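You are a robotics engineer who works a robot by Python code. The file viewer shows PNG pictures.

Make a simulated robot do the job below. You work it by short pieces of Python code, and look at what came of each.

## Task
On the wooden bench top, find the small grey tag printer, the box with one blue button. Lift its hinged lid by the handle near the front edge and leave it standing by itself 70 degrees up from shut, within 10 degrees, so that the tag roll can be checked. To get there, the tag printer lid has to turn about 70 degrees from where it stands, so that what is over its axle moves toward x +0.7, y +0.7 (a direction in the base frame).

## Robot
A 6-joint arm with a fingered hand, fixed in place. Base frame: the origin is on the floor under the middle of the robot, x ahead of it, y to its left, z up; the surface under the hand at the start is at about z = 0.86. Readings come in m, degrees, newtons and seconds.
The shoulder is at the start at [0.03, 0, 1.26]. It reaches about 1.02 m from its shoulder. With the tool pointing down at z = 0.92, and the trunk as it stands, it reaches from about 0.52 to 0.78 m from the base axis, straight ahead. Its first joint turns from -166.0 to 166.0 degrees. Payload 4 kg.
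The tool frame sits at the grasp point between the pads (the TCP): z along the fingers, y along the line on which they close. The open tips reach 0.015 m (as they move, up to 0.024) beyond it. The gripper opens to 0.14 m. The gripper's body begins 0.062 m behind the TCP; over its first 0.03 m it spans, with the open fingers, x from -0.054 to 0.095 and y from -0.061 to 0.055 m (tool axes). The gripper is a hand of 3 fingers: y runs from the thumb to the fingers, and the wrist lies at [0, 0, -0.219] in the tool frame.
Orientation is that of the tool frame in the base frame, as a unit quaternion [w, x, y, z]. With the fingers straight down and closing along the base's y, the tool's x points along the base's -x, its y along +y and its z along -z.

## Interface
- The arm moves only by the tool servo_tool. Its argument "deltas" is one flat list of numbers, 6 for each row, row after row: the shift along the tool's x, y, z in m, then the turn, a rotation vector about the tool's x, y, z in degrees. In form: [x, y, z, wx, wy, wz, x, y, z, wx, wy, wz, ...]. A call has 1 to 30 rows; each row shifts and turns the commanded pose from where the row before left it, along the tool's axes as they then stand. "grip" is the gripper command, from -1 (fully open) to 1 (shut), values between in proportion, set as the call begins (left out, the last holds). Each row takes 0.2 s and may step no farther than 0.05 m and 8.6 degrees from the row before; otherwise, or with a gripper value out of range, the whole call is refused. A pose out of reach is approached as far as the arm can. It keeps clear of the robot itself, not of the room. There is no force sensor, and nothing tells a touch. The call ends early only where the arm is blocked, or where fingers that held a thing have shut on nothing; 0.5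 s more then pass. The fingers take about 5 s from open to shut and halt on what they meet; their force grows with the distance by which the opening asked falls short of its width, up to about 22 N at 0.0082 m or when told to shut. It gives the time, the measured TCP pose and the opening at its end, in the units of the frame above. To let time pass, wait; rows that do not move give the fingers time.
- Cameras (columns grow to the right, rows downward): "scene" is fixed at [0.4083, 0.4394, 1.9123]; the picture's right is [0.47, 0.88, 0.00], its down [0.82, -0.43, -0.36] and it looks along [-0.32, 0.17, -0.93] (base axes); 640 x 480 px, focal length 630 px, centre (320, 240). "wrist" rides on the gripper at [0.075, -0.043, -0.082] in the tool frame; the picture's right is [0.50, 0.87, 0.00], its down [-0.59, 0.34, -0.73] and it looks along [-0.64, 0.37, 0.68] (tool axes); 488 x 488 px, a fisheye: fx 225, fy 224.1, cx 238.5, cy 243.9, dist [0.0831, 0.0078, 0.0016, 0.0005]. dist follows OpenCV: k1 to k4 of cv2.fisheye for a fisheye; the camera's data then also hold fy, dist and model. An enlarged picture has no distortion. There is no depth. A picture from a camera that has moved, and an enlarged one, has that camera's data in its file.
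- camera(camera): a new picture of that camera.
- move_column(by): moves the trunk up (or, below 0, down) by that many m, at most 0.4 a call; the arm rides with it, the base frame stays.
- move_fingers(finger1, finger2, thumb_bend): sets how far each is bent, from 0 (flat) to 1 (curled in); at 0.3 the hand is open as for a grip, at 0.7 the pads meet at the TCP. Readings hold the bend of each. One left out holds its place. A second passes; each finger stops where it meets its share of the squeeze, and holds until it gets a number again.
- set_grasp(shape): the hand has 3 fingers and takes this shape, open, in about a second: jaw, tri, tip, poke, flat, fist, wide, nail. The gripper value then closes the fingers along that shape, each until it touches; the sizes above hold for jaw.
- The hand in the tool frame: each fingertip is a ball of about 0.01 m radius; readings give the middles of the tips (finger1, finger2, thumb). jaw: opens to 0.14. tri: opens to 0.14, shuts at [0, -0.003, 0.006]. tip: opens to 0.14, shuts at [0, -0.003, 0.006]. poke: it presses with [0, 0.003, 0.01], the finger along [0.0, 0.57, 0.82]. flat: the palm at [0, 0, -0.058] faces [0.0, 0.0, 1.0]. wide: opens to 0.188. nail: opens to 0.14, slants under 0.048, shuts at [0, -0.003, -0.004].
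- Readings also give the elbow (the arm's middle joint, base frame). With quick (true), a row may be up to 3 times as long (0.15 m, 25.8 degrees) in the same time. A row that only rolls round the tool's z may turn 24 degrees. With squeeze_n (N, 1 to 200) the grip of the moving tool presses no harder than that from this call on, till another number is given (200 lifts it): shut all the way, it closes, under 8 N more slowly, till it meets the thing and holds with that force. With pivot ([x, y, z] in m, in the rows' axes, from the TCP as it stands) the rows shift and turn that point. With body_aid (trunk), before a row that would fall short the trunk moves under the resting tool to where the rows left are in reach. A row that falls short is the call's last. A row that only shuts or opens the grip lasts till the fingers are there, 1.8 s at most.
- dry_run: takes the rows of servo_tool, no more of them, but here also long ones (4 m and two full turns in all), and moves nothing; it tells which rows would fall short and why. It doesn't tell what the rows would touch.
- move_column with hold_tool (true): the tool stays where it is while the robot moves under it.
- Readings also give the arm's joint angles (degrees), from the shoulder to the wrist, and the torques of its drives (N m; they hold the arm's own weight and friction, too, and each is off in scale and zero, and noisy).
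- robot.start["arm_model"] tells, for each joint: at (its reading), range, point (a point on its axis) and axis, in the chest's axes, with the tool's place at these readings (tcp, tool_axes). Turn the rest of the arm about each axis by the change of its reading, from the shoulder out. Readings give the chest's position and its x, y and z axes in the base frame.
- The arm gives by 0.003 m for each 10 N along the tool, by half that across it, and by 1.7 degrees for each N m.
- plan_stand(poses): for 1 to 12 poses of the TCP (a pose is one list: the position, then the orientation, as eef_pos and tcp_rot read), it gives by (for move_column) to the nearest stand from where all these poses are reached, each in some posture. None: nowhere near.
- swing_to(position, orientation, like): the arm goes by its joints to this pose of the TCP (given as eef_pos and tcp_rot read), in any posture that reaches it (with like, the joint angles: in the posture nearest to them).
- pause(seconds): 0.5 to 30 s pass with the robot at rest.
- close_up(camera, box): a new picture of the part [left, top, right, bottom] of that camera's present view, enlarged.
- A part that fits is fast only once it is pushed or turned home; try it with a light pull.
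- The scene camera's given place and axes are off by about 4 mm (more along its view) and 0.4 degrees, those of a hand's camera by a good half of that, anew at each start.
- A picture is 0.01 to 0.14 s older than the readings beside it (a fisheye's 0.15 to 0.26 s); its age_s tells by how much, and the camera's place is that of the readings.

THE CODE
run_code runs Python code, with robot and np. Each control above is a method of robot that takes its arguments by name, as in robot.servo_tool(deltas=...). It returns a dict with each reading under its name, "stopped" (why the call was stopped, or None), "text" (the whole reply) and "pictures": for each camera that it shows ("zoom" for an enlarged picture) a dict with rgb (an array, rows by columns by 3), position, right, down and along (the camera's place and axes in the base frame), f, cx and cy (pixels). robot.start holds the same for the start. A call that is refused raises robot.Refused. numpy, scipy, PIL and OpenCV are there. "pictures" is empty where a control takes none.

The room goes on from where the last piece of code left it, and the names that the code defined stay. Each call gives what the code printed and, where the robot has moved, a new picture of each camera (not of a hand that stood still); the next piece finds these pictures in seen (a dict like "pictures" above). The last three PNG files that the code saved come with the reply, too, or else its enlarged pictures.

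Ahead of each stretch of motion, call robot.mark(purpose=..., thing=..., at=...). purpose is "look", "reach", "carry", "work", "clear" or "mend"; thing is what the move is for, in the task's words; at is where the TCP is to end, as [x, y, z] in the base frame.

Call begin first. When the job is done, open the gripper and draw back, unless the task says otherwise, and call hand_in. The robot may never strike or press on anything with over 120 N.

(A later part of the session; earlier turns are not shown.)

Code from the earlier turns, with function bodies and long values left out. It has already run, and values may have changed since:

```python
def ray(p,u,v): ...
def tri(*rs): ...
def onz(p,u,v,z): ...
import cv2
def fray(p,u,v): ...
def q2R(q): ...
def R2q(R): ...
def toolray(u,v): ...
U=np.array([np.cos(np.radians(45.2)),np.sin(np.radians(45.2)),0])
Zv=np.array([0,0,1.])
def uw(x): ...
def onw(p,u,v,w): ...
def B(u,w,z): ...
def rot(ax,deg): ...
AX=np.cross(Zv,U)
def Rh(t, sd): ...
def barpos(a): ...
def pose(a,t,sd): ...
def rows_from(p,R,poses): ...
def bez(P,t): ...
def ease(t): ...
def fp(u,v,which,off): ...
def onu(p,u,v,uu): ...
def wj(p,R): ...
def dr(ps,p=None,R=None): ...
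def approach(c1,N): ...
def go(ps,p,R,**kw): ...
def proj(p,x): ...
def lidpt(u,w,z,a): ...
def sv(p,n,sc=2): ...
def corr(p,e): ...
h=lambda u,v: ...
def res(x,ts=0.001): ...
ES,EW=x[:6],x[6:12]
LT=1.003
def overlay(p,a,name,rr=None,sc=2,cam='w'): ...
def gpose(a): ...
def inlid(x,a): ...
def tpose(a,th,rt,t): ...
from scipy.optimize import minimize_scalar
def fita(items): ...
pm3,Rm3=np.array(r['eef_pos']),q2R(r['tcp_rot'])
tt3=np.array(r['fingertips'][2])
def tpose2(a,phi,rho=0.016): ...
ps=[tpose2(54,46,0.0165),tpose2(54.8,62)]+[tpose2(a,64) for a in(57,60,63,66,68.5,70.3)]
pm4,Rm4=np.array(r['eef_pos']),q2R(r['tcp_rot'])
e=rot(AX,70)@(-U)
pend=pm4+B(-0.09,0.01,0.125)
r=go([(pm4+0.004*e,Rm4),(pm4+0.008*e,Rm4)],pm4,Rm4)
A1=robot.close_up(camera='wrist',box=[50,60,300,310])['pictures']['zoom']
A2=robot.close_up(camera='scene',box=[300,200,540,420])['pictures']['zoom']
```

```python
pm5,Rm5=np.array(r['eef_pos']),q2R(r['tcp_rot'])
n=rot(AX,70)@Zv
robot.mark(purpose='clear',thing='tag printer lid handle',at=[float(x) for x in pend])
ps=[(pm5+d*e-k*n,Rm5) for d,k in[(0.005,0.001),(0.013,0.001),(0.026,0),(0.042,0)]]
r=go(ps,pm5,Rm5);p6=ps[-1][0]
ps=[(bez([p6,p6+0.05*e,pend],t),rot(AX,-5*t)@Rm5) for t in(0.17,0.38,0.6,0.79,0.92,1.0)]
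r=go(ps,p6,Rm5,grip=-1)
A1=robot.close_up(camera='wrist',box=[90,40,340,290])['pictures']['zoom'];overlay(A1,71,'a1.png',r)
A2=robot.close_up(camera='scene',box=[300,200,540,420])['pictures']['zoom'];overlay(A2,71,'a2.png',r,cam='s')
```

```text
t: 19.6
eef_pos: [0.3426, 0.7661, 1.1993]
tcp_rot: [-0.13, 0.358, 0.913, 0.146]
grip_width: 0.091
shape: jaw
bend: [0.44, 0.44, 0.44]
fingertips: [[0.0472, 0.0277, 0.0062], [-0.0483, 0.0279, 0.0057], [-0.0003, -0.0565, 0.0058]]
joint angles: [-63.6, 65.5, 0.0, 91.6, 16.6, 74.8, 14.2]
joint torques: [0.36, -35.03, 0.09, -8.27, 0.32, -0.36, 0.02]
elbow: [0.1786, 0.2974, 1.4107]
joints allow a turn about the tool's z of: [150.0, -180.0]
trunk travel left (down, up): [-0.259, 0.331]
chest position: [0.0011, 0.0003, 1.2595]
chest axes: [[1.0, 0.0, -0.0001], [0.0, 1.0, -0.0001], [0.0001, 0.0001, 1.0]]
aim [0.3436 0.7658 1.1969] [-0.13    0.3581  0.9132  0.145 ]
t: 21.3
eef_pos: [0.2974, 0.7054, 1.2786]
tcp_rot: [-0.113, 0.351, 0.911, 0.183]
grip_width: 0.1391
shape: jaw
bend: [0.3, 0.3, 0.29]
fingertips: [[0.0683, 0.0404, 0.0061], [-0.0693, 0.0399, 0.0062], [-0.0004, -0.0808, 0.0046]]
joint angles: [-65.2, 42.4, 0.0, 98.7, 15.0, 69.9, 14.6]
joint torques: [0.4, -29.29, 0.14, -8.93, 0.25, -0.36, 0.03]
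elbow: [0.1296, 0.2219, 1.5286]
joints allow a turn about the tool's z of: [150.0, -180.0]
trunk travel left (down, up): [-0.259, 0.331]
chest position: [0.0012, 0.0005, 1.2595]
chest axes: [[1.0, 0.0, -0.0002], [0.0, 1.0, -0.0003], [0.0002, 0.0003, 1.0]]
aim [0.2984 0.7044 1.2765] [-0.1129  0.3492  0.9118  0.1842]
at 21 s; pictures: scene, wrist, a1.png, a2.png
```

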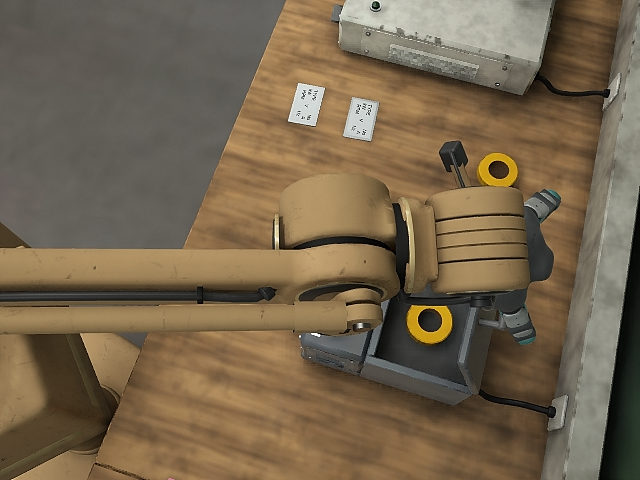

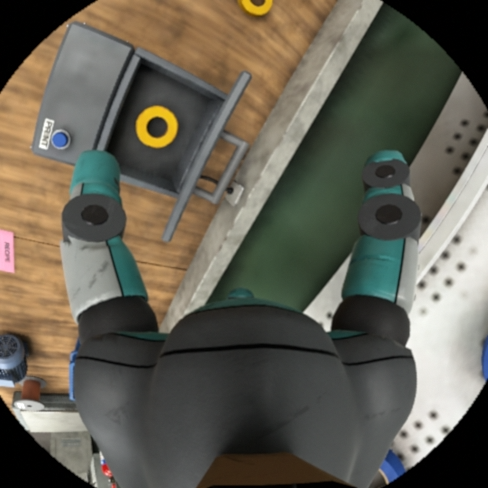

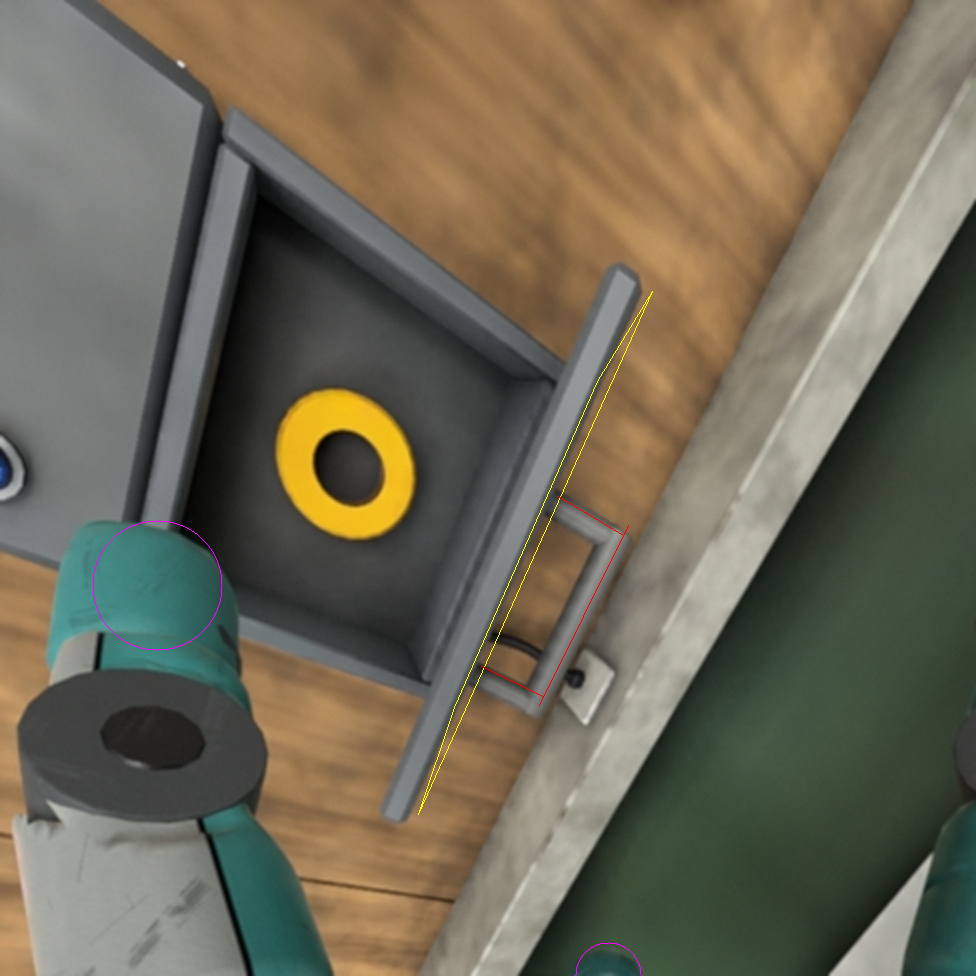

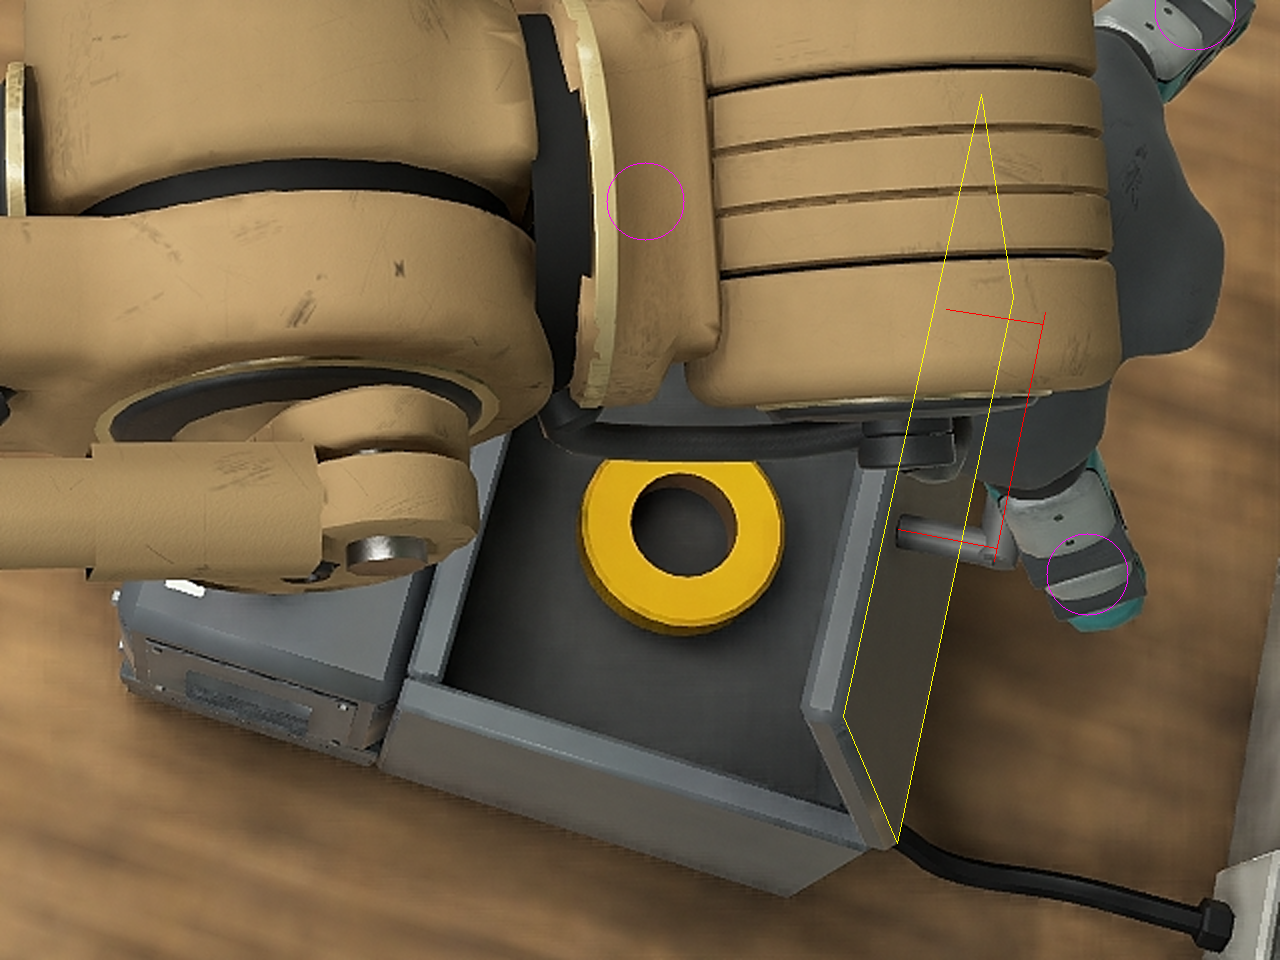

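```python
b1=robot.close_up(camera='scene',box=[420,310,527,400])['pictures']['zoom']
robot.pause(seconds=2)
b2=robot.close_up(camera='scene',box=[420,310,527,400])['pictures']['zoom']
g=lambda p:cv2.GaussianBlur(cv2.cvtColor(p['rgb'],cv2.COLOR_RGB2GRAY).astype(np.float32),(0,0),1.5)
c=proj(corr(b1,ES),lidpt(0.615,-0.1995,LT,71))[0].astype(int)
T=g(b1)[c[1]-50:c[1]+20,c[0]-45:c[0]+25];m=cv2.matchTemplate(g(b2),T,cv2.TM_CCOEFF_NORMED)
print('shift px',np.array(cv2.minMaxLoc(m)[3])-(c-[45,50]))
overlay(b2,71,'b2.png',None,sc=1,cam='s')
```

```text
shift px [0 0]
at 23 s; pictures: scene, wrist, b2.png
```

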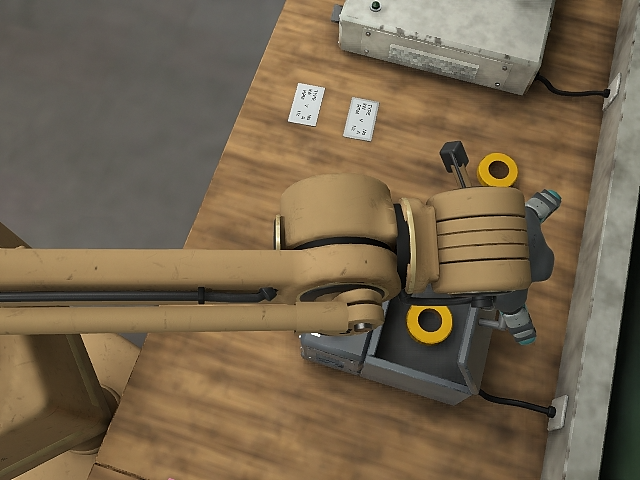

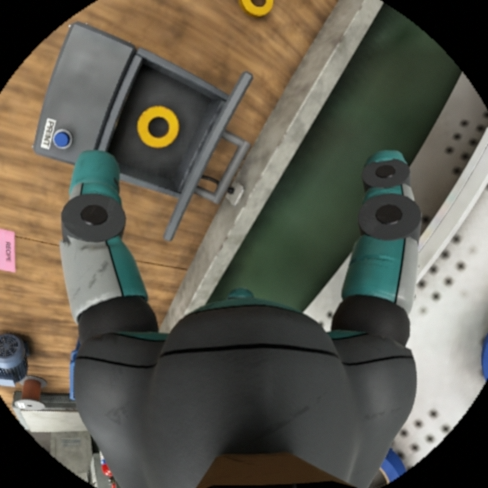

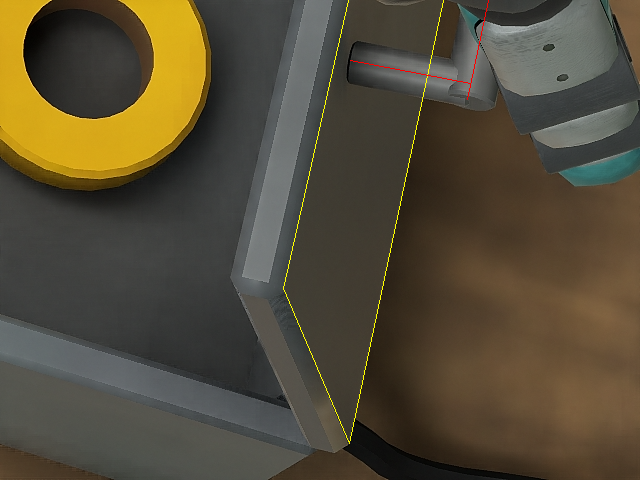

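Request:
hand_in()

```text
Handed in.
```

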